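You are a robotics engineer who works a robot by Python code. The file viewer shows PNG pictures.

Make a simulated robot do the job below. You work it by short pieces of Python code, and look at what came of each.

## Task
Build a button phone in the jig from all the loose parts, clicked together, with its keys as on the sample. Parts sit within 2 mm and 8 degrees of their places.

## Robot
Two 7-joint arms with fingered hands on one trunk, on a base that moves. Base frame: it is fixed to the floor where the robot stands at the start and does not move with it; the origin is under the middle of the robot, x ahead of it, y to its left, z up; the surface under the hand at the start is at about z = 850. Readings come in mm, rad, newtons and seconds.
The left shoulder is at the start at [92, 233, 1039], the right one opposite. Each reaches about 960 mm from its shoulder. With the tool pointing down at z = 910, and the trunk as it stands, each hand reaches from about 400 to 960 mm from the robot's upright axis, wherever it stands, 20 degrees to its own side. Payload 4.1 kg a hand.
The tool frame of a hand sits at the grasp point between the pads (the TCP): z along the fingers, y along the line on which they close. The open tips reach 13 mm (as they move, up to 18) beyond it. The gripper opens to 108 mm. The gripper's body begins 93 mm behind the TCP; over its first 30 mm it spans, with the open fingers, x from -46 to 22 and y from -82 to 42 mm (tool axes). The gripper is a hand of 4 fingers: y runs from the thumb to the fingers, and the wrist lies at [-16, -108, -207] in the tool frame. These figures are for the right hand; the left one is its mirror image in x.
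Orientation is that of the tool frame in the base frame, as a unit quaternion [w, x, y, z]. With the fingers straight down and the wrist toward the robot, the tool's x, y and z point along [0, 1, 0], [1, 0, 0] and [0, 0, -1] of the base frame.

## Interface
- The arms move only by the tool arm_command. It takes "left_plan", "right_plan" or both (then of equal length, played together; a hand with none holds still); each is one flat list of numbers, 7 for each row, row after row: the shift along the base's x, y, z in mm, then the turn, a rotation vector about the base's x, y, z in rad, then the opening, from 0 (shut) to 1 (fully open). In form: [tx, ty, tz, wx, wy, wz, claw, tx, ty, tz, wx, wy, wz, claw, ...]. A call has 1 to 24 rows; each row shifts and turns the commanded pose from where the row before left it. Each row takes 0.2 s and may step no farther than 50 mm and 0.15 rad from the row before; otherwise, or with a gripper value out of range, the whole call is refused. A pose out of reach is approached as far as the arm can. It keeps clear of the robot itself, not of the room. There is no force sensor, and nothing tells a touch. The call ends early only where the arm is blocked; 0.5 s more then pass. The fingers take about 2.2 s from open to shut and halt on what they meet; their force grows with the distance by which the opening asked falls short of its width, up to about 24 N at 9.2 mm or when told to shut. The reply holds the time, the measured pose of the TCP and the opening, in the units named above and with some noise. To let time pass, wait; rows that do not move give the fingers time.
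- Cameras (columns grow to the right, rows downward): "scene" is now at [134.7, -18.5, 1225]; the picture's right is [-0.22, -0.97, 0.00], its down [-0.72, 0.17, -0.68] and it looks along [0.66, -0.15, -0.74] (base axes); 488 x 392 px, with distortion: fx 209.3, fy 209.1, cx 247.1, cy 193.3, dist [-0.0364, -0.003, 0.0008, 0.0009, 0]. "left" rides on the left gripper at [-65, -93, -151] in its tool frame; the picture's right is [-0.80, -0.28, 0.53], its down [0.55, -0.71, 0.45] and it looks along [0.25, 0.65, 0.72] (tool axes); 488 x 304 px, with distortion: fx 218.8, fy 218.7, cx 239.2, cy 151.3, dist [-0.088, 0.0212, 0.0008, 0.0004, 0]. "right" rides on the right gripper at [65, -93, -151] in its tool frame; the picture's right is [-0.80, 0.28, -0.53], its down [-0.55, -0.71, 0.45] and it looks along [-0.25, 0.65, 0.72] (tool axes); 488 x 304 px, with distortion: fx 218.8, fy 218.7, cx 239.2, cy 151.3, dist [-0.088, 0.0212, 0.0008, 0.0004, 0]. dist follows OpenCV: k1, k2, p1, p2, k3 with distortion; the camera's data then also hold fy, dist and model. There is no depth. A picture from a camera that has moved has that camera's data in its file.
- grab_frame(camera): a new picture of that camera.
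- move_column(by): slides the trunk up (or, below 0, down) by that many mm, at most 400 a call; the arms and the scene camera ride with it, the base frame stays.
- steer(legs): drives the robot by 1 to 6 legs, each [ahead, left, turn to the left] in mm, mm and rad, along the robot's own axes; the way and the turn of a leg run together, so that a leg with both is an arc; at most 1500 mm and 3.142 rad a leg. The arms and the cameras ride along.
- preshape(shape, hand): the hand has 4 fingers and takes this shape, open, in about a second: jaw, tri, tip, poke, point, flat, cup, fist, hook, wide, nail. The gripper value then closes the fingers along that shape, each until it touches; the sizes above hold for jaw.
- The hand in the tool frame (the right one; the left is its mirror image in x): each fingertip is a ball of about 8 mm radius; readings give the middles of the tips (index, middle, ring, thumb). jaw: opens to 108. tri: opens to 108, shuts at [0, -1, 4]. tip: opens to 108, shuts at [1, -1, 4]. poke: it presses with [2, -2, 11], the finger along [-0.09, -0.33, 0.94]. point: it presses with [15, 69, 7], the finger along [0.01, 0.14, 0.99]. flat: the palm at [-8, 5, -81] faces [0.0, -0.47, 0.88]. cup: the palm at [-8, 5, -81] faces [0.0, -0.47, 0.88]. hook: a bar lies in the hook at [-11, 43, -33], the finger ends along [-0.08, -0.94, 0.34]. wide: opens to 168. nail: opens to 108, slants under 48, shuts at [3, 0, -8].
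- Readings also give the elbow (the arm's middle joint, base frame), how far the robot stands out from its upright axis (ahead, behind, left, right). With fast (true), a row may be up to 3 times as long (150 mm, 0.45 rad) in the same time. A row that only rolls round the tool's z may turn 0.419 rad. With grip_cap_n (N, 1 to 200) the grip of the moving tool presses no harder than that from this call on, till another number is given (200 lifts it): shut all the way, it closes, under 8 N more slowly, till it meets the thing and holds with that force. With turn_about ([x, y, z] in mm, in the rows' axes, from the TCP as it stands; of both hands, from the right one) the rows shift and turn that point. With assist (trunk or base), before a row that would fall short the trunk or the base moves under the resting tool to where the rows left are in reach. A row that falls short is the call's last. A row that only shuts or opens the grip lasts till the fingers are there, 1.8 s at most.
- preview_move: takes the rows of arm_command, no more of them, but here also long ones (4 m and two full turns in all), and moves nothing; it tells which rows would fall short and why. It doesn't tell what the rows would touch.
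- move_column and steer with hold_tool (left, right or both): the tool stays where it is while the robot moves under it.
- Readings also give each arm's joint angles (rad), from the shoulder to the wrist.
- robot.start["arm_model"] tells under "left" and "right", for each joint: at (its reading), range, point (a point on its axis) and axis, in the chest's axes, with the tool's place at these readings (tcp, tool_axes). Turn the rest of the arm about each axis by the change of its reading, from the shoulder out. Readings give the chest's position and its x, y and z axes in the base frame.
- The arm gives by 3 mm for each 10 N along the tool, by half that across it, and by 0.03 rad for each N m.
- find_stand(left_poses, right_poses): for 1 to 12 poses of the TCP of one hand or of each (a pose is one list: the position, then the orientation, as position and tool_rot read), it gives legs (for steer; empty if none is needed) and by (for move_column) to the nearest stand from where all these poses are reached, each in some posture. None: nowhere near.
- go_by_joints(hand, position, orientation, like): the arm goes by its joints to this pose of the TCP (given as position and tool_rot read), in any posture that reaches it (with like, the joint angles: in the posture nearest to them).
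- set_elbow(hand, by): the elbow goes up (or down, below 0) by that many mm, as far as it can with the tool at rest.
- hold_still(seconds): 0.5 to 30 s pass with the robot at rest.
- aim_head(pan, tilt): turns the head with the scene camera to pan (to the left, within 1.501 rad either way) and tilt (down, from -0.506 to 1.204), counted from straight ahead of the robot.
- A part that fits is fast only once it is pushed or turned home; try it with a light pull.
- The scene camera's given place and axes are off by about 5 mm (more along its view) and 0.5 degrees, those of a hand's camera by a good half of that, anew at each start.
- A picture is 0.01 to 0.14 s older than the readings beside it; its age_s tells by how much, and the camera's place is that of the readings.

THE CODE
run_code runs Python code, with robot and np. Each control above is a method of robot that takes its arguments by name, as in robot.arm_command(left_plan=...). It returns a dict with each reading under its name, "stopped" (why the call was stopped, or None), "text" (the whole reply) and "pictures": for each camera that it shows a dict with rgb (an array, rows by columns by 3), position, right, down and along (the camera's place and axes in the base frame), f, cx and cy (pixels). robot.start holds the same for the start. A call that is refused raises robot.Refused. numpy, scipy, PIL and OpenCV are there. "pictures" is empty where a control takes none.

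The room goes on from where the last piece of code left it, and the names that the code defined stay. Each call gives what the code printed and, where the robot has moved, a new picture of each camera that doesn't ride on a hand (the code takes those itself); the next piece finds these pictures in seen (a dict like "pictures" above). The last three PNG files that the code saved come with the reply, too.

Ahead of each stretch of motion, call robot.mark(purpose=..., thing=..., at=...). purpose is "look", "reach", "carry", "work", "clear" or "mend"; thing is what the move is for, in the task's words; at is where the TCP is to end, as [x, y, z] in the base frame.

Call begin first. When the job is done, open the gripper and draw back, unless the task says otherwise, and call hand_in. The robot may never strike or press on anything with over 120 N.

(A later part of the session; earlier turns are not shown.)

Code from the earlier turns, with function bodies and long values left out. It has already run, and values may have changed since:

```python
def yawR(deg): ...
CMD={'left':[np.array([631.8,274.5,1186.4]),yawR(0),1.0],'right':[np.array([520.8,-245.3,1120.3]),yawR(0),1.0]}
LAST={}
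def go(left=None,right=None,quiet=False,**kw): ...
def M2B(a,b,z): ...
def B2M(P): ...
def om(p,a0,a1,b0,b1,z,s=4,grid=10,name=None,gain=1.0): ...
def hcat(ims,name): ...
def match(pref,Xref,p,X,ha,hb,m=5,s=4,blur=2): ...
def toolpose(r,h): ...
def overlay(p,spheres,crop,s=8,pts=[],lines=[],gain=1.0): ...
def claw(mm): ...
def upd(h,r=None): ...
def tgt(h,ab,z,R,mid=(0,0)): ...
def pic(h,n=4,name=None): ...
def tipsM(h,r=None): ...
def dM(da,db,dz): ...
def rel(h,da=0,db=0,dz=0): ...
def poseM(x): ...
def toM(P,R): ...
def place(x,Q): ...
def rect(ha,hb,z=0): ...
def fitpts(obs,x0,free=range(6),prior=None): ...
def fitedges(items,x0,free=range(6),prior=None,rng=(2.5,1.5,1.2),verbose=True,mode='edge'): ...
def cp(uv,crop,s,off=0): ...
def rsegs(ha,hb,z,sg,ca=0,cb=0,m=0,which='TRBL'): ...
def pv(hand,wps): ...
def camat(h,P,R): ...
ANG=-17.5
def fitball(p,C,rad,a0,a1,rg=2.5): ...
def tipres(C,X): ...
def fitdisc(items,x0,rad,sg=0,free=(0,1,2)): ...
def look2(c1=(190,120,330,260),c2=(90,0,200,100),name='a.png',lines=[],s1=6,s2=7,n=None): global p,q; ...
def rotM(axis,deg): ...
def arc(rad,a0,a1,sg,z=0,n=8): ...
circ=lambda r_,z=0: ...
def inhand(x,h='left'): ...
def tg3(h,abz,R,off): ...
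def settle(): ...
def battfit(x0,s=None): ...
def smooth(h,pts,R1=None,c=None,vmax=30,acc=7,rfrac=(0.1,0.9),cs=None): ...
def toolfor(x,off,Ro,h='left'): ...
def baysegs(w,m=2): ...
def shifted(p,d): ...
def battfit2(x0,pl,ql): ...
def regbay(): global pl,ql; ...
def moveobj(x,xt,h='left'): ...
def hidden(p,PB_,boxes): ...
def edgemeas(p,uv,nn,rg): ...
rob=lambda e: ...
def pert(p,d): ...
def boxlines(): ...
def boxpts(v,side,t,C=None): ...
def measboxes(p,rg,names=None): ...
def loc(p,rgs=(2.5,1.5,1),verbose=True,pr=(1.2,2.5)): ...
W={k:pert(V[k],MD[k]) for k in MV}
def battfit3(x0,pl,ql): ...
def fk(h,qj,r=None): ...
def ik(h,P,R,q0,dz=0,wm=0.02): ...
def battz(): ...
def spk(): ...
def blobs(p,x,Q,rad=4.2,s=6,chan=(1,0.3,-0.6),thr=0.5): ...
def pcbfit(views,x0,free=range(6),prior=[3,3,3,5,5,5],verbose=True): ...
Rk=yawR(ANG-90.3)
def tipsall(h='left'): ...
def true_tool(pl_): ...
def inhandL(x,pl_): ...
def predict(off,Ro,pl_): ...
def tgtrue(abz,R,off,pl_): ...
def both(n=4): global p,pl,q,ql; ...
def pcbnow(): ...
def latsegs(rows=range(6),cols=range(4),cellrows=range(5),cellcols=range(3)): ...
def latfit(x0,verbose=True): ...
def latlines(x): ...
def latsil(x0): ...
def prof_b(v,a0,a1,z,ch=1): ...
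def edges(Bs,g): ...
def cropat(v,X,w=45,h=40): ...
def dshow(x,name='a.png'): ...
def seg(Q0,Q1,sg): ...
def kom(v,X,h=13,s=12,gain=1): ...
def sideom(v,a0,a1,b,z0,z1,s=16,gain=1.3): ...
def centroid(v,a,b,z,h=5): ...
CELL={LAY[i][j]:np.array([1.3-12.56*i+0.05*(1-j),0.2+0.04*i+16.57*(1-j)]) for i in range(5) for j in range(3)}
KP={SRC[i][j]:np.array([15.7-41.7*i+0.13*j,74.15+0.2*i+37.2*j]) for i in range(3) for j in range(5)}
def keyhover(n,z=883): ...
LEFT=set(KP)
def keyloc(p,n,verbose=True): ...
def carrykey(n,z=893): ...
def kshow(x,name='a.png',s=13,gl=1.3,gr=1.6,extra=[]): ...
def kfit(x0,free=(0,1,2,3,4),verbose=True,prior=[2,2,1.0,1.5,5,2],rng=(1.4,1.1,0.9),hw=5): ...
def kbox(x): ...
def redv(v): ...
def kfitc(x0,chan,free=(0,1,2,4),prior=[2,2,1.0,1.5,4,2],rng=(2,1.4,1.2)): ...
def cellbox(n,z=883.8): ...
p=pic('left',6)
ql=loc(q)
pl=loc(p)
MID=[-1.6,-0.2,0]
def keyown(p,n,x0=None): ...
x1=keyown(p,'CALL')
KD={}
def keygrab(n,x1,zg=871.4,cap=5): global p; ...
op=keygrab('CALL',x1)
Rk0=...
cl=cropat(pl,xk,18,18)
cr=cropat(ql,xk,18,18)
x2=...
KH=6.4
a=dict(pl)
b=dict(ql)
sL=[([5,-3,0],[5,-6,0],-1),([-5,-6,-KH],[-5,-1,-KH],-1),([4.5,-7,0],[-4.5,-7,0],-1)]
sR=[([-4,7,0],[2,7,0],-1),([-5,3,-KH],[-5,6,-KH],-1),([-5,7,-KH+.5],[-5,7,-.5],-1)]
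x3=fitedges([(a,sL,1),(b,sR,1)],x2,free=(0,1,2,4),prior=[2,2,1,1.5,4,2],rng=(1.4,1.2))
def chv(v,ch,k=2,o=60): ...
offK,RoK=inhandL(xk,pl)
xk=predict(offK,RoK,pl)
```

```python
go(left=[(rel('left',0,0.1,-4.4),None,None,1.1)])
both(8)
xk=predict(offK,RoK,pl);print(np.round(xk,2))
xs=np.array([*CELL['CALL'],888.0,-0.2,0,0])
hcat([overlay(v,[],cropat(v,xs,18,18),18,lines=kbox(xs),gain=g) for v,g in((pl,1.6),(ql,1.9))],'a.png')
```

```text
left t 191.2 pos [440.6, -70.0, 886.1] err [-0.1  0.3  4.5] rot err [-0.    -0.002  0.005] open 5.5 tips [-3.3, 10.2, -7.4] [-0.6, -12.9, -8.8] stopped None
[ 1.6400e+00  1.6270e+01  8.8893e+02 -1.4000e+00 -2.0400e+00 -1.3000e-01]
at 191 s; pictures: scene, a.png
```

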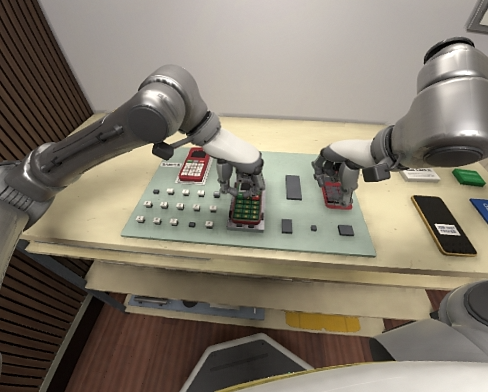

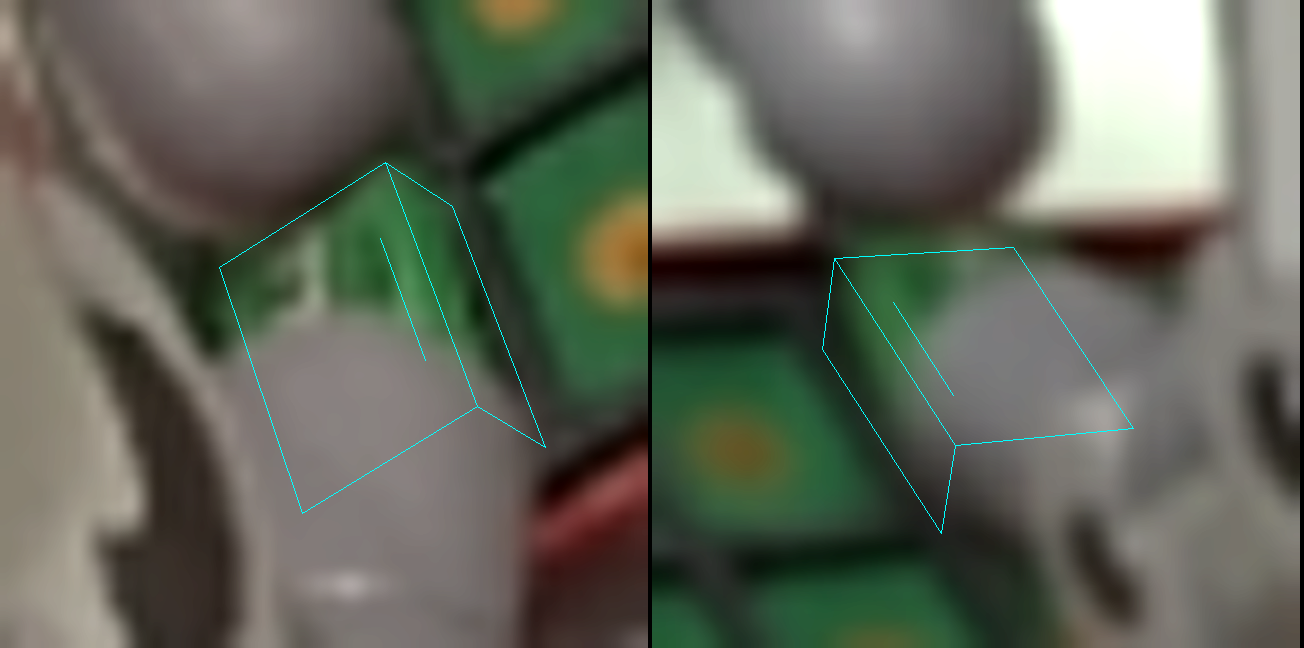

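```python
xs=np.array([*CELL['CALL'],890.2,-0.2,0,0])
hcat([overlay(v,[],cropat(v,xs,18,18),18,lines=kbox(xs),gain=g) for v,g in((pl,1.9),(ql,2.2))],'a.png')
hcat([overlay(chv(v,[-1,2,-1],2.5,30),[],cropat(v,xs,18,18),18,lines=kbox(xs)) for v in(pl,ql)],'b.png')
hcat([om(v,-14,14,3,31,890.2,s=18,grid=5,gain=g) for v,g in((pl,1.9),(ql,2.2))]+[om(KD['CALL']['p0'],KD['CALL']['xo'][0]-15.35,KD['CALL']['xo'][0]+12.65,KD['CALL']['xo'][1]-13.8,KD['CALL']['xo'][1]+14.2,873.7,s=18,grid=5,gain=1.5)],'c.png')
```

```text
at 191 s; pictures: a.png, b.png, c.png
```

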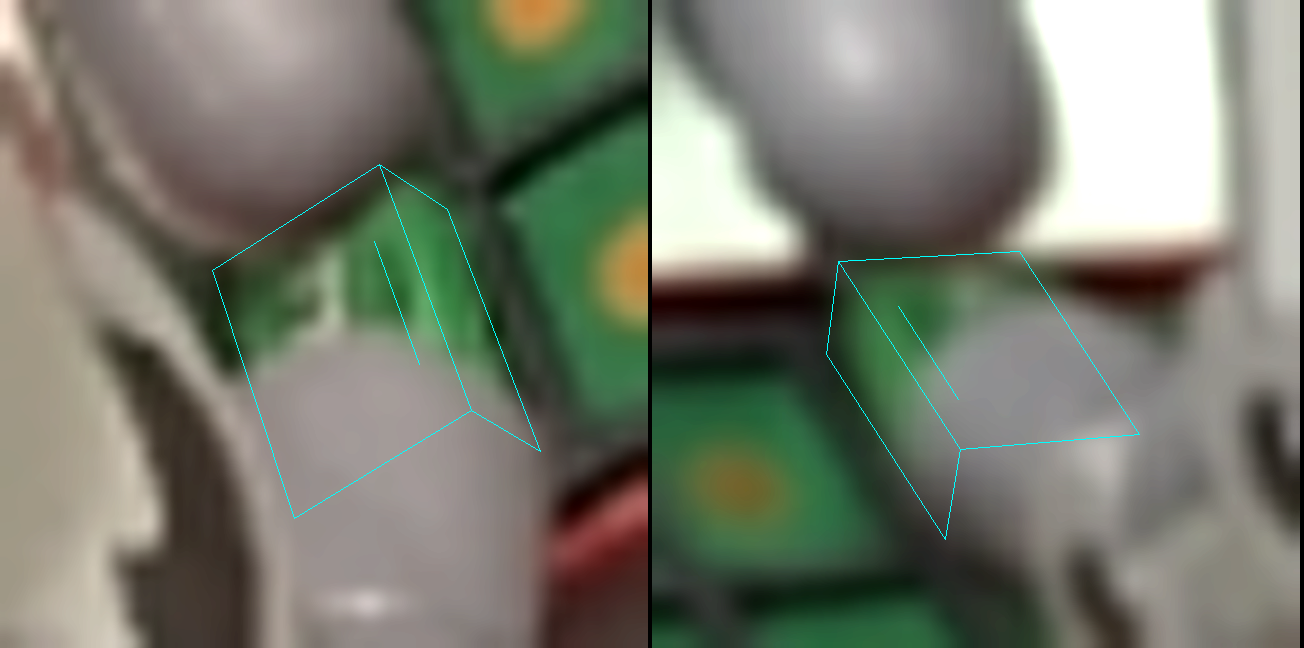

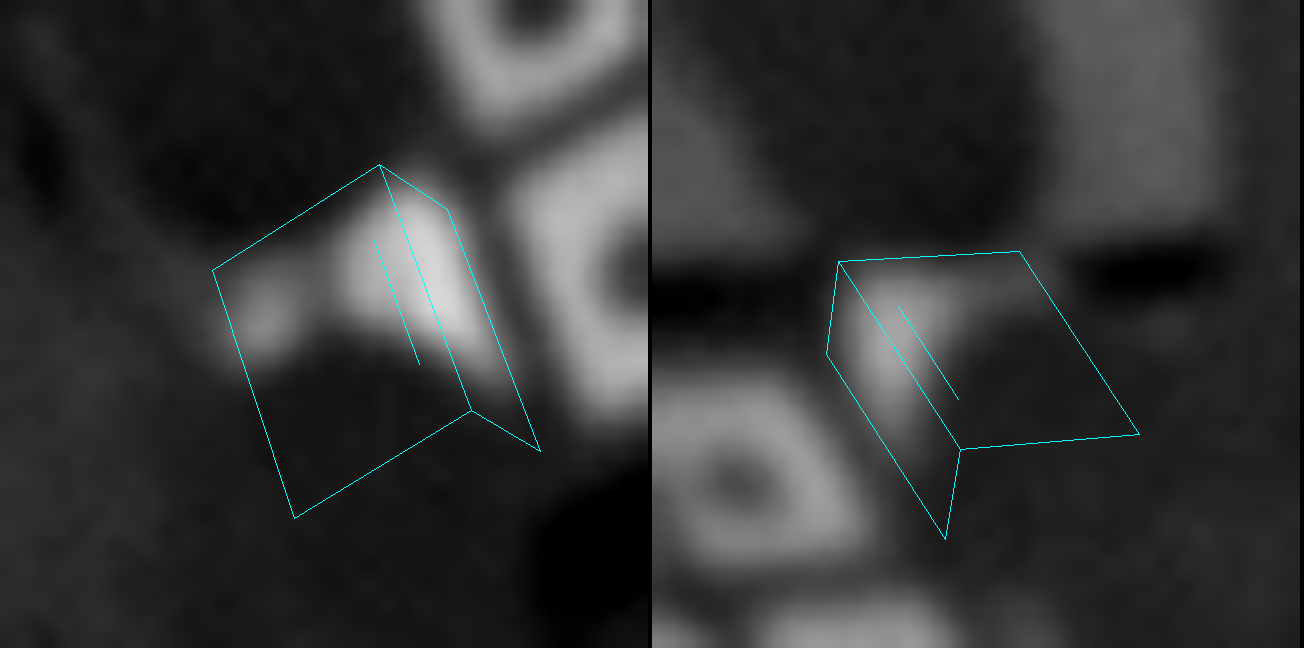

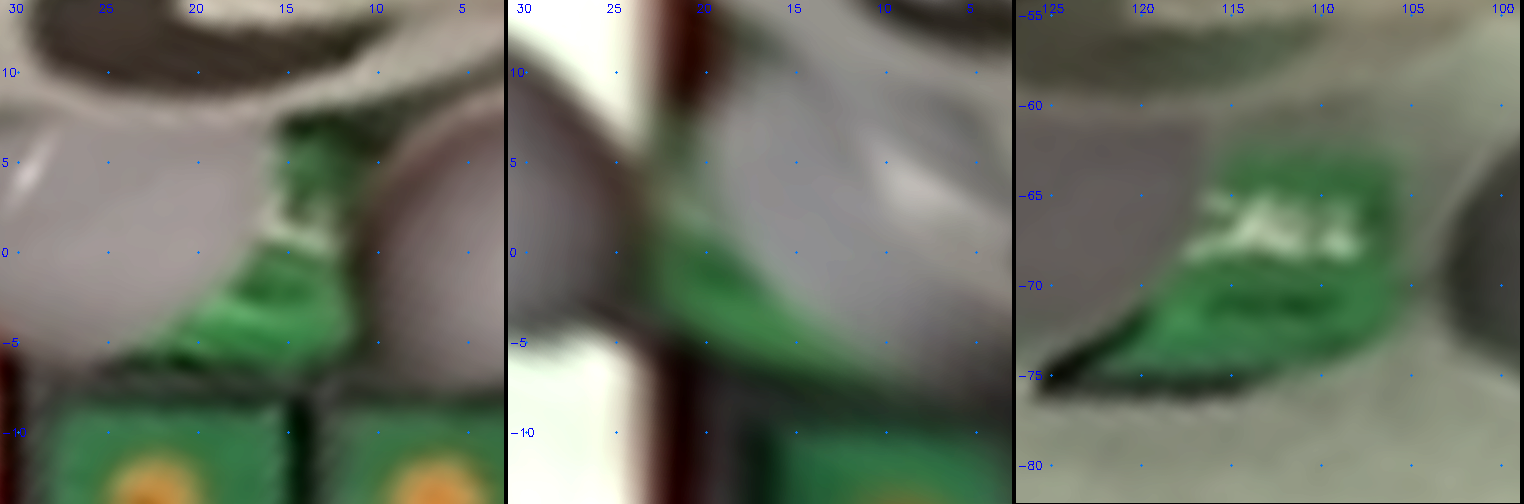

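```python
robot.mark(purpose='clear',thing='key CALL',at=rel('left',0,0,11).tolist())
go(left=[(rel('left',0,0,2.4),None,None,2.4),(None,None,13/108),(None,None,None),(rel('left',0,0,11),None,None,4.5)])
both(8);W['Lc0']=pl;W['Rc0']=ql
xs=np.array([*CELL['CALL'],888.0,-0.2,0,0])
hcat([overlay(v,[],cropat(v,xs,18,18),18,lines=kbox(xs),gain=g) for v,g in((pl,1.5),(ql,1.8))],'a.png')
hcat([om(v,-14,14,3,31,888,s=18,grid=5,gain=g) for v,g in((pl,1.5),(ql,1.8))],'c.png')
```

```text
left t 193.3 pos [438.5, -69.0, 893.0] err [-2.2  1.3  0.4] rot err [ 0.002 -0.002  0.001] open 12.4 tips [-2.1, 15.6, -6.5] [-0.3, -15.5, -9.0] stopped None
at 193 s; pictures: scene, a.png, c.png
```

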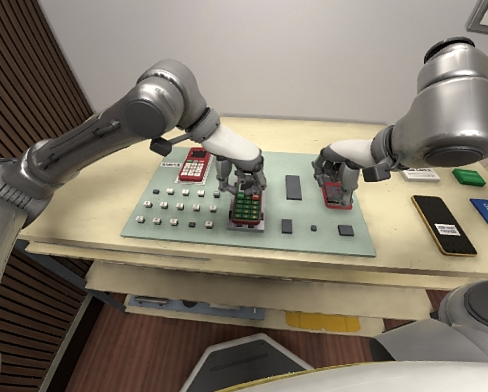

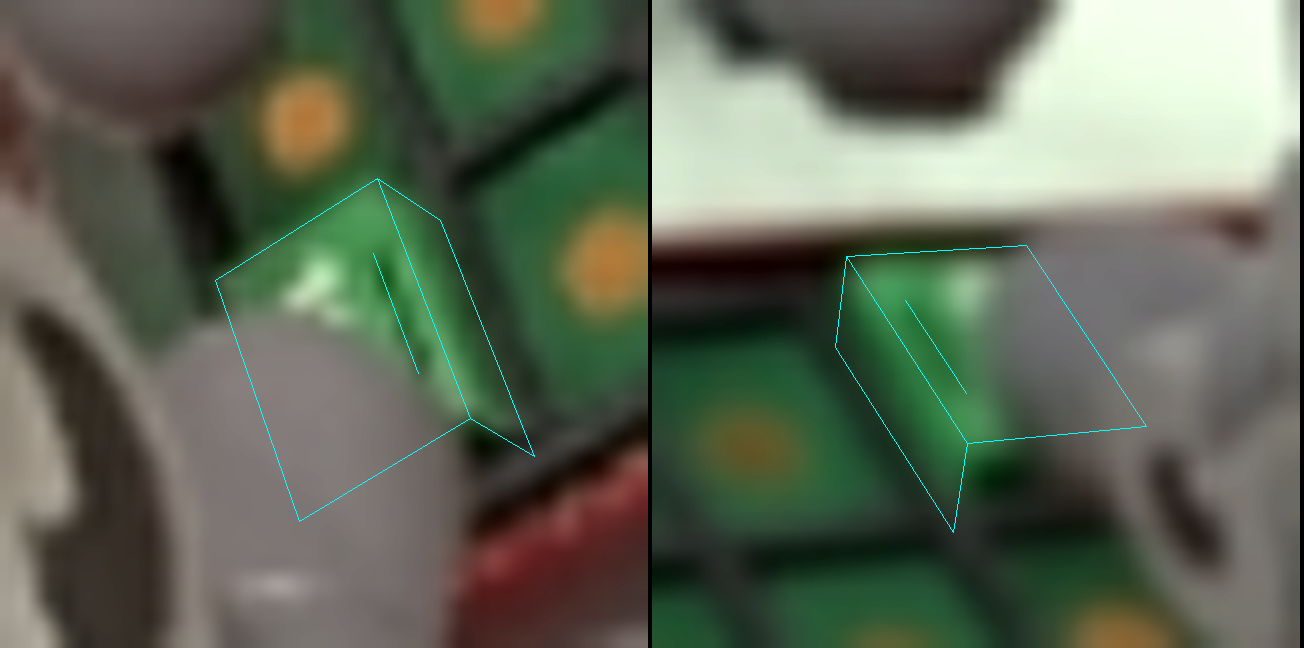

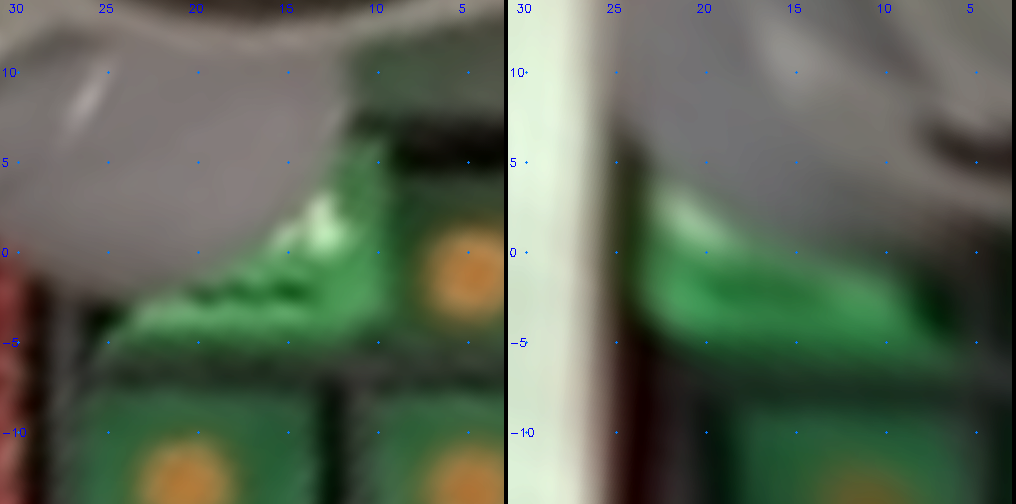

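```python
Pe=tgtrue((CELL['END'][0],CELL['END'][1],893),Rk,[-1.6,-0.5,0],pl)
robot.mark(purpose='work',thing='key END',at=M2B(2.8,-16.4,885.5).tolist())
go(left=smooth('left',[Pe,Pe+[0,0,-8]],None,None,vmax=14,acc=5))
both(4);print(B2M(true_tool(pl)[0]))
go(left=[(None,None,0),(None,None,0)],grip_cap_n=1)
both(6);A=(pl,ql);print(B2M(true_tool(pl)[0]))
go(left=[(rel('left',0,0,3.5),None,None,1.2)])
both(6);print(B2M(true_tool(pl)[0]))
xs=np.array([*CELL['END'],887.7,-0.2,0,0])
hcat([overlay(v,[],cropat(v,xs,13,14),14,lines=kbox(xs),gain=g) for v,g in((A[0],1.6),(pl,1.6),(A[1],1.9),(ql,1.9))],'a.png')
```

```text
left t 194.7 pos [430.4, -103.1, 884.4] err [-1.5 -2.   0. ] rot err [ 0.002 -0.002  0.001] open 12.5 tips [-2.3, 14.0, -6.7] [-0.3, -15.5, -9.0] stopped None
[  3.12006674 -17.37336866 885.20876731]
left t 195.6 pos [430.7, -102.8, 884.7] err [-1.2 -1.7  0.3] rot err [ 0.002 -0.002  0.001] open 5.9 tips [-3.3, 12.2, -7.2] [-0.8, -12.0, -8.1] stopped None
[  3.25269117 -17.01204129 885.52474376]
left t 196.9 pos [432.2, -101.6, 888.3] err [ 0.3 -0.5  0.4] rot err [ 0.002 -0.002  0.001] open 6.0 tips [-3.3, 12.2, -7.2] [-0.8, -12.8, -8.0] stopped None
[  3.70083644 -17.19674211 888.81405673]
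at 197 s; pictures: scene, a.png
```

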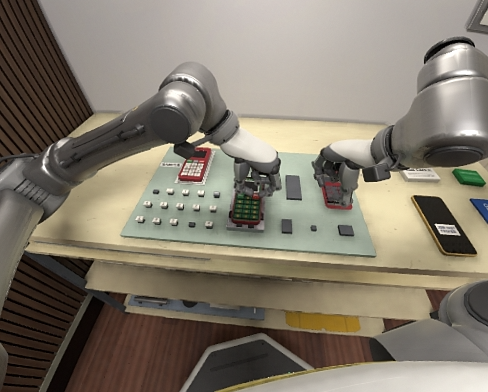

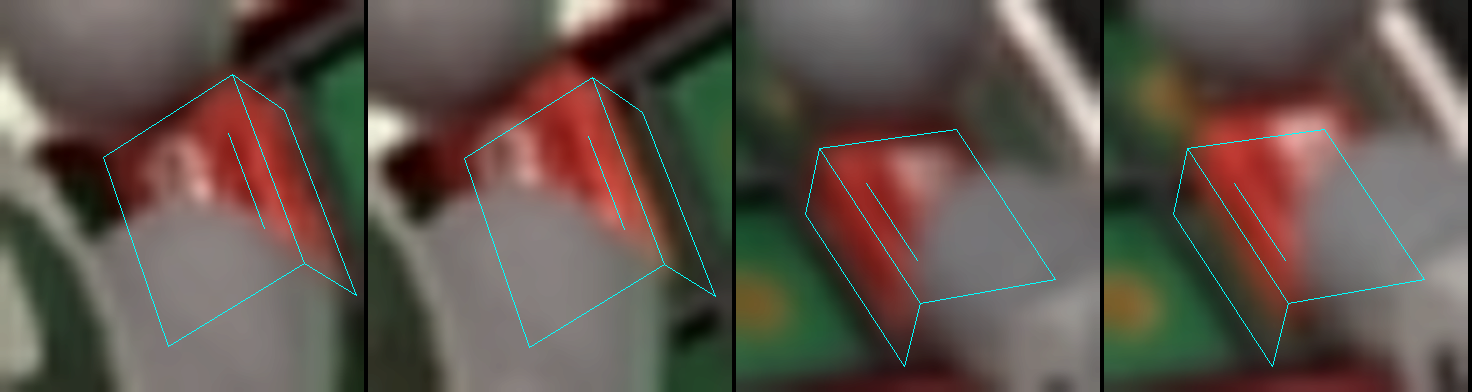

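```python
robot.mark(purpose='carry',thing='key END',at=rel('left',-0.6,0,-3.6).tolist())
go(left=[(rel('left',-0.6,0,-3.8),None,None,1.3)])
robot.mark(purpose='clear',thing='key END',at=rel('left',0,0,10).tolist())
go(left=[(None,None,14/108),(None,None,None),(rel('left',0,0,10),None,None,5)])
both(8)
hcat([overlay(v,[],cropat(v,xs,18,18),18,lines=kbox(xs),gain=g) for v,g in((pl,1.5),(ql,1.8))],'a.png')
```

```text
left t 197.8 pos [429.4, -100.8, 885.6] err [-1.9  0.1  1.5] rot err [0.    0.    0.005] open 6.0 tips [-3.3, 12.2, -7.2] [-0.8, -12.8, -8.0] stopped None
left t 200.1 pos [429.9, -101.0, 895.5] err [-1.4 -0.1  1.4] rot err [0.    0.    0.001] open 12.4 tips [-1.8, 14.8, -7.3] [-0.9, -16.6, -7.4] stopped None
at 200 s; pictures: scene, a.png
```

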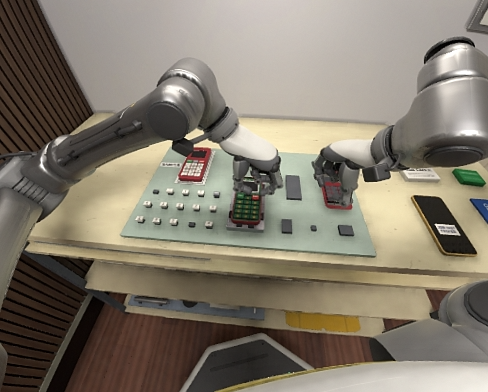

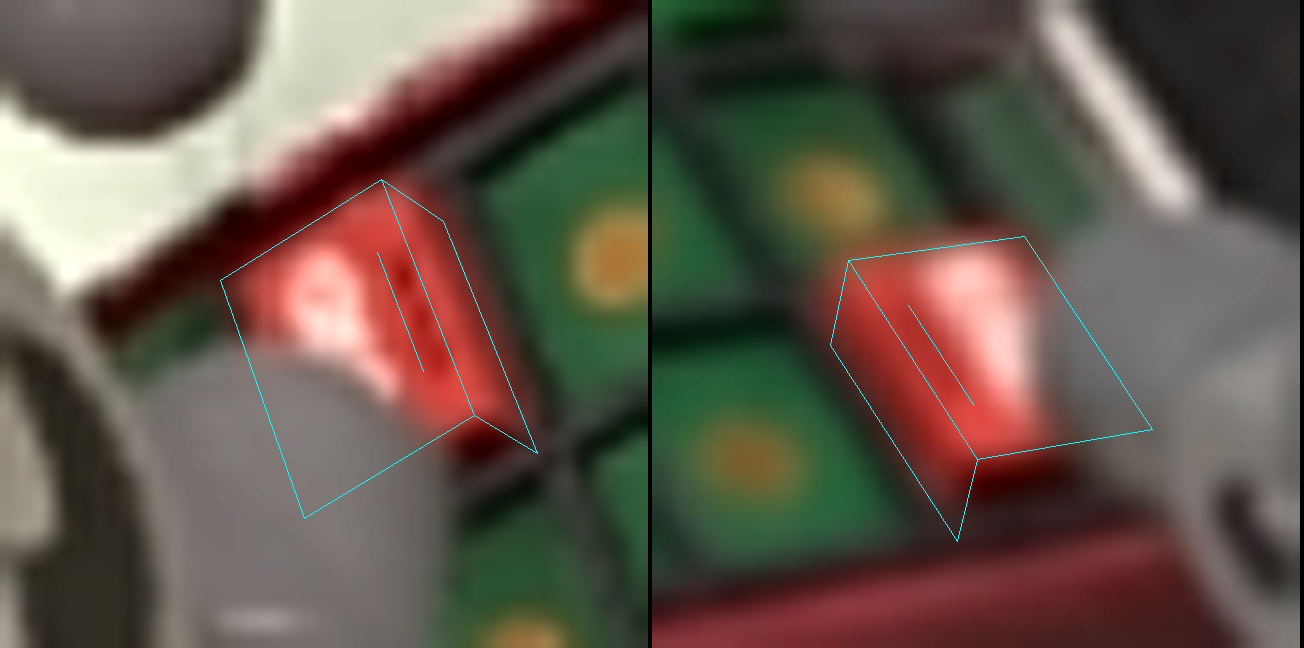

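```python
hcat([om(v,-12,14,-30,-2,887.7,s=14,grid=5,gain=g) for v,g in((W['Rk2'],1.2),(ql,1.7),(W['Lk0'],1.4),(pl,1.4))],'b.png')
def pads(v,cells,z=881.6):
    return np.round(np.mean([np.array(centroid(v,*CELL[n],z,4.2))-CELL[n] for n in cells],0),2)
for v in (W['Rk2'],ql,W['Lk0'],pl): print(pads(v,['4','5','6','7','8','9']))
for v,w in((W['Rk2'],ql),(W['Lk0'],pl)):
    print(match(v,(0,-14,887.7),w,(0,-14,887.7),4.5,5,m=3))
```

```text
[0.12 0.33]
[-0.16  0.38]
[-0.18  0.33]
[-0.35  0.37]
(array([ -1.47258577, -13.78924129, 887.7       ]), np.float32(0.95717186))
(array([-4.32201229e-01, -1.27946223e+01,  8.87700000e+02]), np.float32(0.84816927))
at 200 s; pictures: b.png
```

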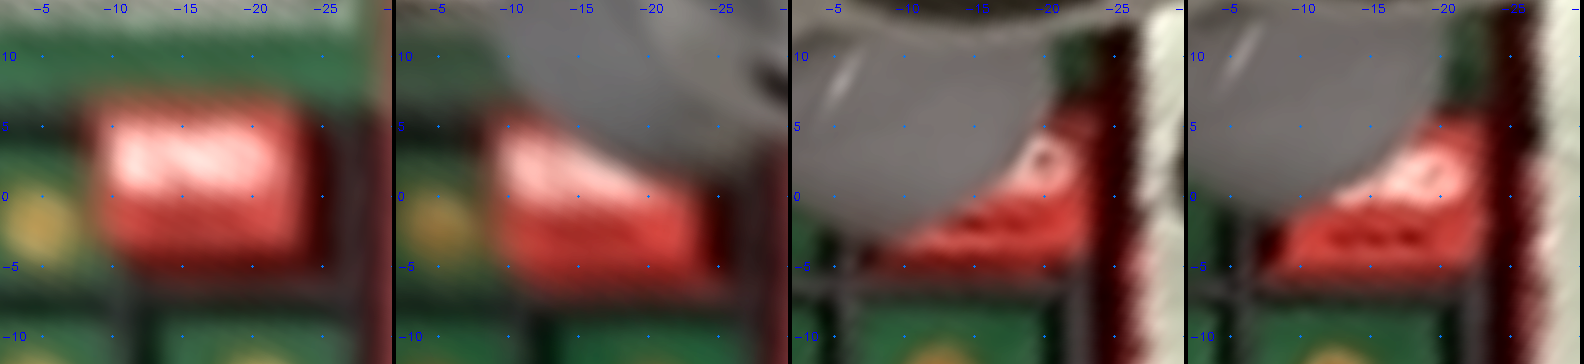

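```python
KH=6.0
def fetch(n,z=891.5):
    global p,xk
    keyhover(n); p=pic('left',6); x1=keyown(p,n)
    if np.linalg.norm(x1[:2]-KP[n])>2.5:
        print('odd key place',x1); hcat([overlay(p,[],[225,165,285,225],12,lines=kbox(x1))],'g.png'); return False
    op=keygrab(n,x1)
    if op<2.5 or op>9: print('odd grip',op); return False
    LEFT.discard(n); carrykey(n,z); both(8)
    xk=predict(KD[n]['o0'],Rk0,pl); print('predicted',np.round(xk,2),'tcp',np.round(B2M(true_tool(pl)[0]),2))
    return True
def kview(x,name='a.png',gl=1.2,gr=1.4,lines=None):
    hcat([overlay(v,[],cropat(v,x,18,18),18,lines=kbox(x) if lines is None else lines,gain=g) for v,g in((pl,gl),(ql,gr))],name)
if fetch('3'): kview(xk)
```

```text
left t 202.5 pos [464.5, 100.9, 883.3] err [-1.9  0.9  1.3] rot err [0.    0.    0.001] open 12.7 tips [-1.8, 14.8, -7.3] [-0.9, -16.6, -7.4] stopped None
edge fit [-2.5120e+01  1.8569e+02  8.7370e+02 -2.0000e-01  0.0000e+00  0.0000e+00] n [11] med px [0.02]
left t 203.6 pos [465.9, 99.0, 869.3] err [-1.5  0.3 -0.2] rot err [0.    0.    0.001] open 12.7 tips [-1.8, 14.8, -7.3] [-0.9, -16.6, -7.4] stopped None
edge fit [-2.5570e+01  1.8697e+02  8.7370e+02 -2.0000e-01  0.0000e+00  0.0000e+00] n [10] med px [0.15]
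left t 204.9 pos [465.9, 99.0, 869.6] err [-1.5  0.3  0.1] rot err [0.    0.    0.001] open 5.1 tips [-3.2, 10.9, -7.7] [-0.7, -12.7, -8.5] stopped None
left t 205.8 pos [465.6, 98.4, 883.9] err [-1.8 -0.3  2.4] rot err [0.    0.    0.003] open 5.1 tips [-3.2, 10.9, -7.7] [-0.7, -12.7, -8.5] stopped None
in hand before shutting [-2.63 -1.94 -4.4 ]
left t 208.5 pos [417.2, -98.5, 891.3] err [-2.  -1.3  0.8] rot err [ 0.002 -0.002  0.001] open 5.2 tips [-3.2, 10.9, -7.7] [-0.7, -12.7, -8.5] stopped None
predicted [-1.2650e+01 -1.4720e+01  8.9593e+02  0.0000e+00 -4.0000e-02  1.4000e-01] tcp [-10.03 -16.65 891.53]
at 208 s; pictures: scene, g.png, a.png
```

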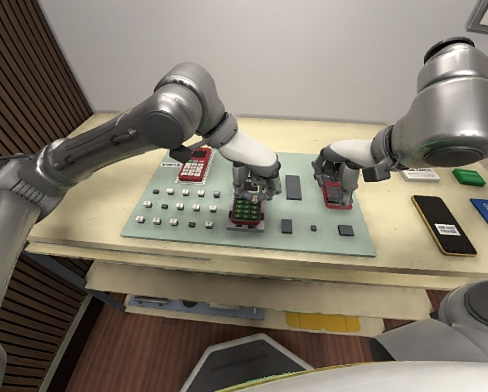

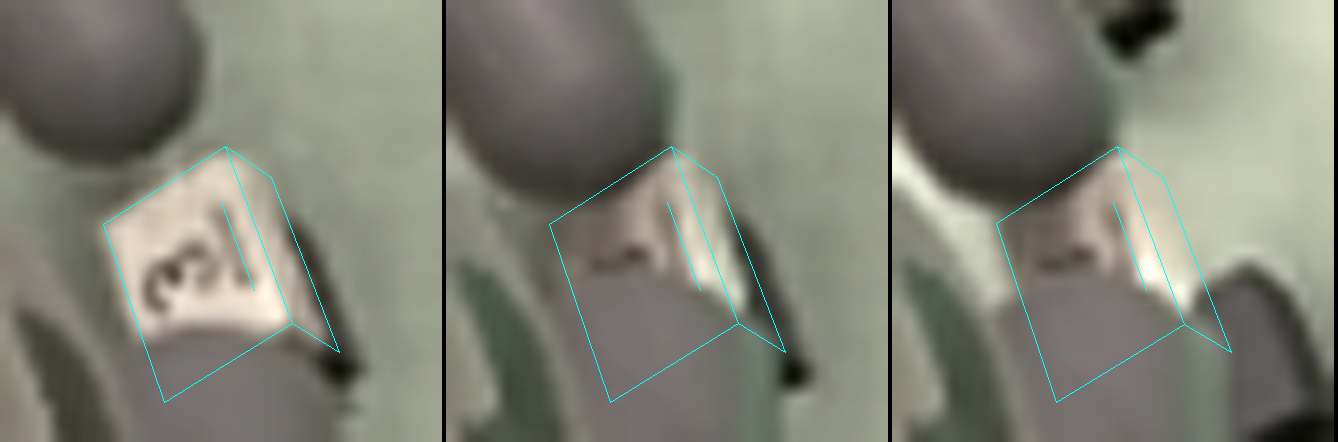

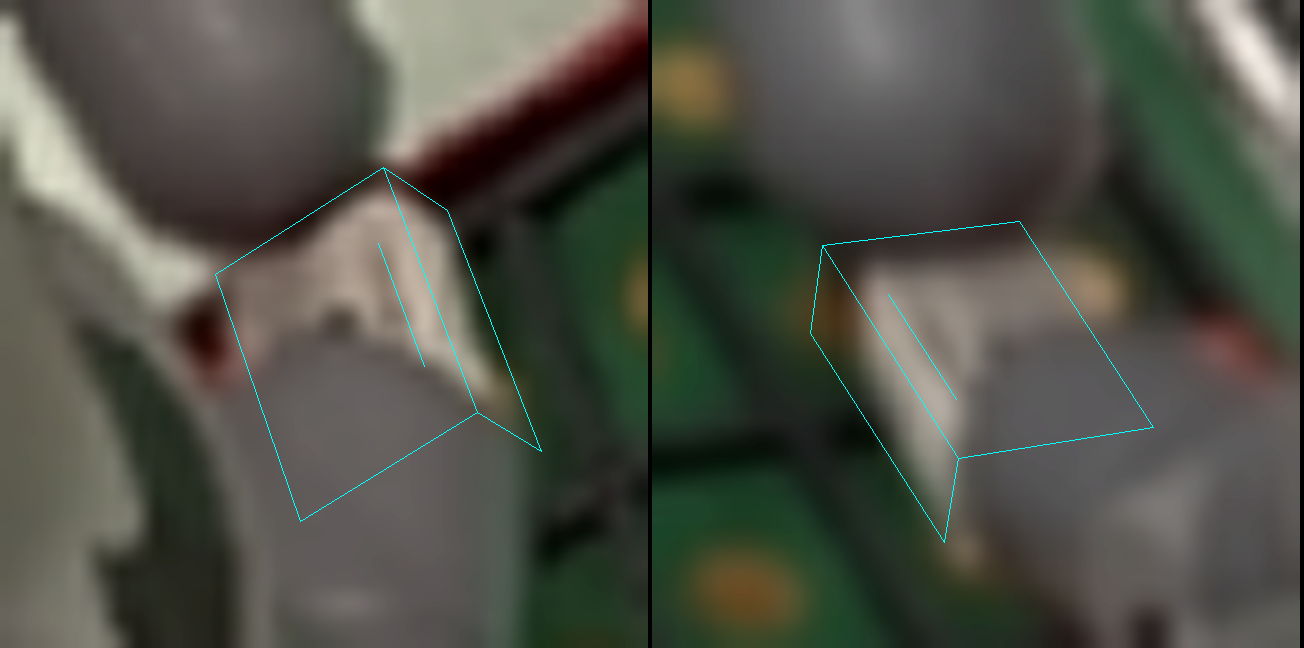

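```python
def kfitw(x0,free=(0,1,2,3,4),prior=[2,2,1.5,3,5,2],rng=(2.2,1.4,1.0),sg=-1,verbose=True):
    h=KH
    sL=[([5,-3,0],[5,-6,0],sg),([-5,-6,-h],[-5,1.5,-h],sg),([-5,-7,-1],[-5,-7,-h+1],sg),([-3.4,-3.3,0],[-3.4,0,0],'D'),([0,-7,0],[-4.5,-7,0],sg)]
    sR=[([-4,7,0],[3,7,0],sg),([-5,-5,-h],[-5,6,-h],sg),([-5,7,-h+1],[-5,7,-1],sg),([-3.4,3.3,0],[-3.4,-0.5,0],'D')]
    return fitedges([(pl,sL,1),(ql,sR,1)],x0,free=free,prior=prior,rng=rng,verbose=verbose)
xk=kfitw(np.array([-11.5,-15.5,894.6,-2,-3,0]))
kview(xk)
print(inhandL(xk,pl)[0],B2M(place(xk,[0,0,-KH])))
for v in (pl,ql): print(pads(v,['4','5','7','8','9','0']))
```

```text
edge fit [-11.24 -15.36 894.29  -6.49  -4.2    0.  ] n [14, 15] med px [0.1, 0.1]
[-1.21854115 -1.30144376 -2.76054837] [[-10.80736754 -15.40578765 888.30765546]]
[-0.38  0.42]
[-0.2   0.46]
at 208 s; pictures: a.png
```

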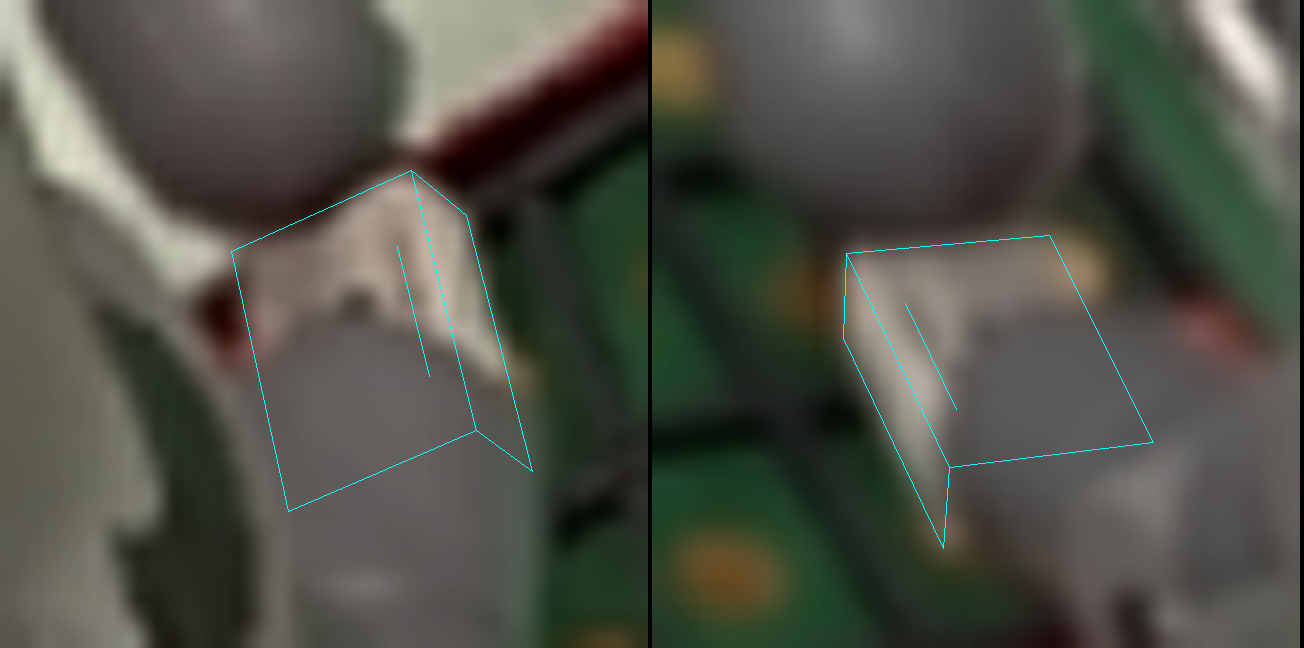

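```python
EMPTY=set(CELL)-{'END','CALL'}
def padoff():
    cells=[c for c in EMPTY if CELL[c][0]<xk[0]-20] or None
    if not cells: return PO
    o=np.mean([pads(v,cells) for v in (pl,ql)],0); return o
def aim(n,x,zb,po):
    "pose of the key with its bottom's middle over the cell"
    xt=np.array([0,0,0,-0.2,x[4],x[5]]); b=B2M(place(xt,[0,0,-KH]))[0]
    xt[:3]=np.r_[CELL[n]+po,zb]-b; return xt
PO=padoff();print(PO)
offK,RoK=inhandL(xk,pl)
Pt,Rt=moveobj(xk,aim('3',xk,884.6,PO))
go(left=[(Pt+[0,0,2],Rt,None),(Pt,None,None,1)])
both(8)
xp=predict(offK,RoK,pl);print(np.round(xp,2))
xk=kfitw(xp,rng=(1.4,1.0));print('bottom off',np.round(B2M(place(xk,[0,0,-KH]))[0]-np.r_[CELL['3']+PO,0],2))
kview(xk)
```

```text
[-0.345  0.42 ]
left t 209.6 pos [416.7, -98.3, 888.2] err [-1.9 -0.9  1.4] rot err [-0.006  0.005 -0.001] open 5.6 tips [-3.2, 10.9, -7.7] [-0.7, -12.7, -8.5] stopped None
[-1.2060e+01 -1.6250e+01  8.9052e+02 -3.5000e-01 -4.0800e+00 -4.7000e-01]
edge fit [-1.2040e+01 -1.6530e+01  8.9046e+02  1.4000e-01 -5.5400e+00 -4.7000e-01] n [14, 16] med px [0.11, 0.08]
bottom off [ 2.0000e-01 -6.6000e-01  8.8449e+02]
at 210 s; pictures: scene, a.png
```

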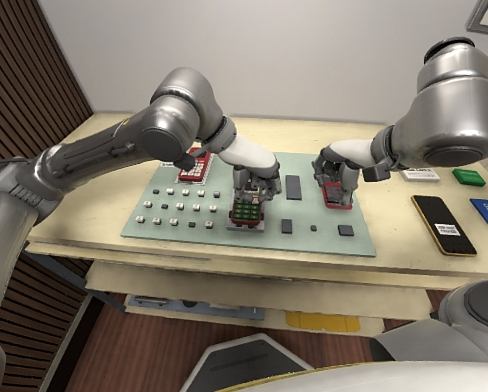

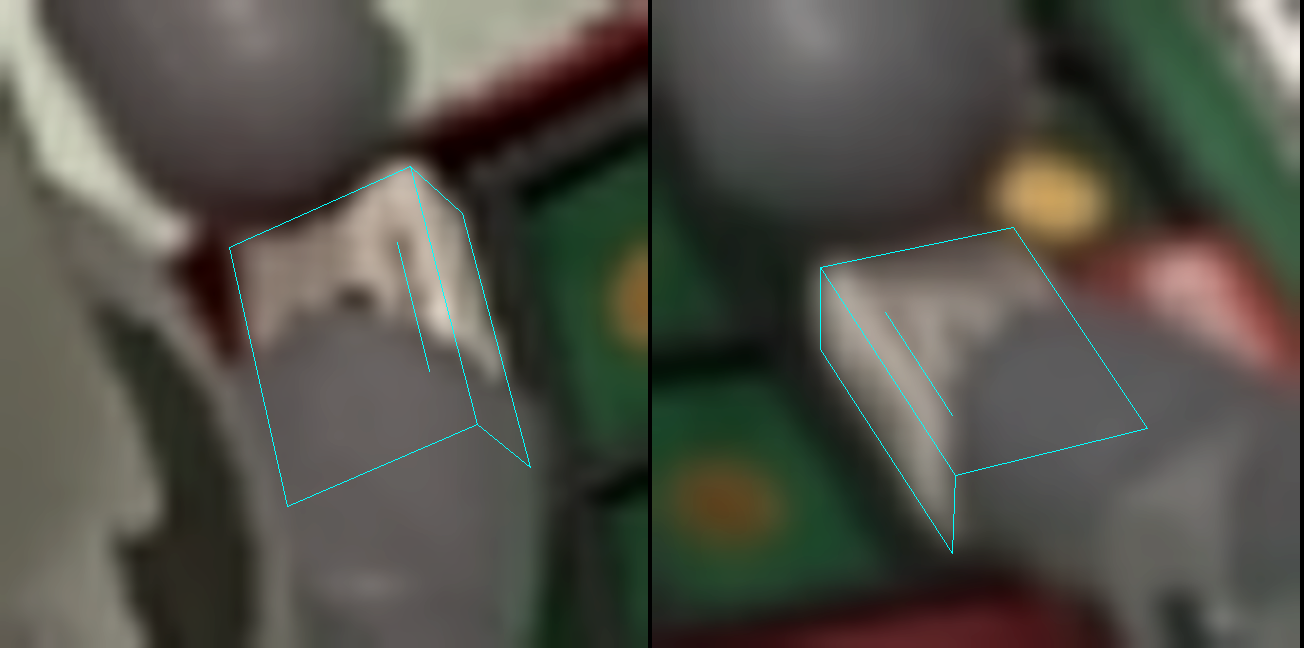

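```python
go(left=[(rel('left',-0.15,0.5,-0.3),None,None),(rel('left',-0.15,0.5,-3.0),None,None,0.9)])
both(8)
xp=predict(offK,RoK,pl);print(np.round(xp,2))
xk=kfitw(xp,rng=(1.4,1.0),free=(0,1,2));print('bottom off',np.round(B2M(place(xk,[0,0,-KH]))[0]-np.r_[CELL['3']+PO,0],2))
kview(xk)
```

```text
left t 210.9 pos [417.1, -97.8, 885.9] err [-1.5 -0.9  2.1] rot err [-0.006  0.005 -0.001] open 5.9 tips [-3.7, 11.8, -6.8] [-1.0, -12.4, -8.1] stopped None
[-1.2470e+01 -1.5400e+01  8.8748e+02 -3.9000e-01 -4.0400e+00 -4.7000e-01]
edge fit [-1.2250e+01 -1.5720e+01  8.8775e+02 -3.9000e-01 -4.0400e+00 -4.7000e-01] n [13, 15] med px [0.33, 0.21]
bottom off [-1.7000e-01  1.4000e-01  8.8177e+02]
at 211 s; pictures: scene, a.png
```

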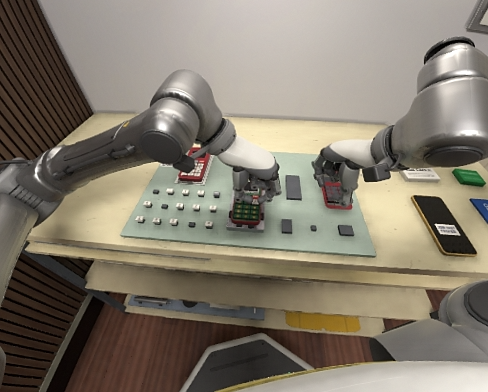

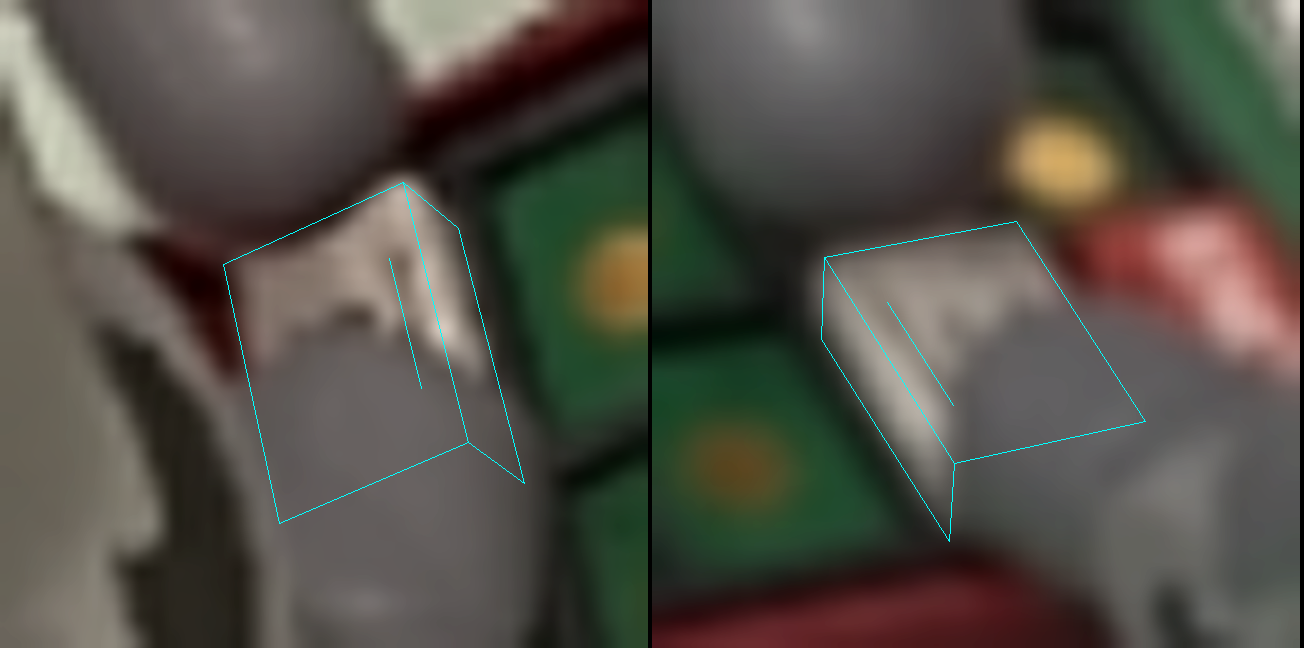

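```python
RG=yawR(ANG-90.3+6.2); MID=[-1.4,-0.9,0]; Rk0=RG.inv()*poseM([0,0,0,-0.2,0,0])[1]
def release(n):
    robot.mark(purpose='clear',thing='key '+n,at=rel('left',0,0,15).tolist())
    go(left=[(None,None,14/108),(rel('left',0,0,1.5),None,None)],quiet=True); EMPTY.discard(n)
def keyhover(n,z=882):
    Ph=tg3('left',(*KP[n],z),RG,MID); P0=CMD['left'][0]
    robot.mark(purpose='reach',thing='key '+n,at=M2B(KP[n][0]+1.5,KP[n][1]-1,871).tolist())
    u=(Ph-P0)*[1,1,0];u/=np.linalg.norm(u)
    go(left=smooth('left',[np.r_[P0[:2],904],np.r_[Ph[:2]-u[:2]*12,900],Ph],RG,14/108,vmax=45,acc=9,cs=0.08))
def keygrab(n,x1,zc=869.8,cap=5):
    P=np.array(LAST['r']['left_position']); d=M2B(x1[0],x1[1],0)-RG.apply(MID)-P
    P1=np.r_[(CMD['left'][0]+d)[:2],zc]
    go(left=[(P1+[0,0,4],None,None,8),(P1,None,None,2)],quiet=True)
    p0=pic('left',4); r0=LAST['r']
    go(left=[(None,None,0),(None,None,0)],grip_cap_n=cap,quiet=True)
    p1=pic('left',4); r1=LAST['r']
    if not 2.5<r1['left_opening']<9: return r1['left_opening']
    robot.mark(purpose='carry',thing='key '+n,at=M2B(CELL[n][0]+1.5,CELL[n][1]-1,885).tolist())
    go(left=[(rel('left',0,0,4),None,None,4),(rel('left',0,0,12),None,None,8)])
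    p2=pic('left',4); r2=LAST['r']
    KD[n]=dict(p0=p0,p1=p1,p2=p2,r0=r0,r1=r1,r2=r2)
    hcat([overlay(v,[],[228,170,262,204],9,gain=1.3) for v in(p0,p1,p2)],'g.png')
    return r2['left_opening']
def carrykey(n,z=890.5):
    Ph=tg3('left',(*(CELL[n]+PO),z),RG,MID)+[0.5,0.8,0]; P0=CMD['left'][0]
    u=(Ph-P0)*[1,1,0];u/=np.linalg.norm(u)
    go(left=smooth('left',[np.r_[P0[:2]+u[:2]*6,903],np.r_[Ph[:2]-u[:2]*3,903],Ph],RG,None,vmax=36,acc=7))
OFF0=np.array([-1.3,-1.1,-2.7]); RO0=RoK
def fetch(n,z=890.5,zc=869.8):
    global p,xk,PO,offK,RoK
    keyhover(n); p=pic('left',6); x1=keyown(p,n)
    if np.linalg.norm(x1[:2]-KP[n])>2.5:
        print('odd key place',x1); hcat([overlay(p,[],[225,165,285,225],12,lines=kbox(x1))],'g.png'); return False
    op=keygrab(n,x1,zc)
    if op<2.5 or op>9: print('odd grip',op); return False
    LEFT.discard(n); carrykey(n,z); both(8)
    xp=predict(OFF0,RO0,pl); xk=kfitw(xp,verbose=False); xk=kfitw(xk,rng=(1.2,1.0))
    offK,RoK=inhandL(xk,pl); PO=padoff()
    print('in hand',np.round(offK,2),'pads',np.round(PO,2),'bottom off',np.round(B2M(place(xk,[0,0,-KH]))[0]-np.r_[CELL[n]+PO,0],2))
    kview(xk); return True
release('3')
fetch('1')
```

```text
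left t 215.1 pos [435.6, 148.4, 882.4] err [-2.1  0.7  1.4] rot err [0.    0.002 0.   ] open 13.0 tips [-1.4, 14.3, -6.8] [-2.0, -15.2, -7.7] stopped None
edge fit [-6.7560e+01  2.2255e+02  8.7370e+02 -2.0000e-01  0.0000e+00  0.0000e+00] n [12] med px [0.1]
left t 218.1 pos [435.5, 148.0, 885.1] err [-2.5  1.7  3.3] rot err [ 0.004 -0.     0.   ] open 6.0 tips [-2.3, 11.4, -7.1] [-1.6, -11.9, -8.2] stopped None
left t 221.0 pos [427.2, -64.9, 890.4] err [-2.1 -0.1  0.9] rot err [ 0. -0.  0.] open 4.8 tips [-2.3, 11.4, -7.1] [-1.6, -11.9, -8.2] stopped None
edge fit [-1.0620e+01  1.7860e+01  8.9312e+02 -1.6500e+00 -4.6700e+00 -1.1000e-01] n [13, 13] med px [0.19, 0.11]
in hand [-0.57 -0.51 -2.66] pads [-0.65  0.38] bottom off [1.7300e+00 6.4000e-01 8.8714e+02]
at 221 s; pictures: scene, g.png, a.png
```

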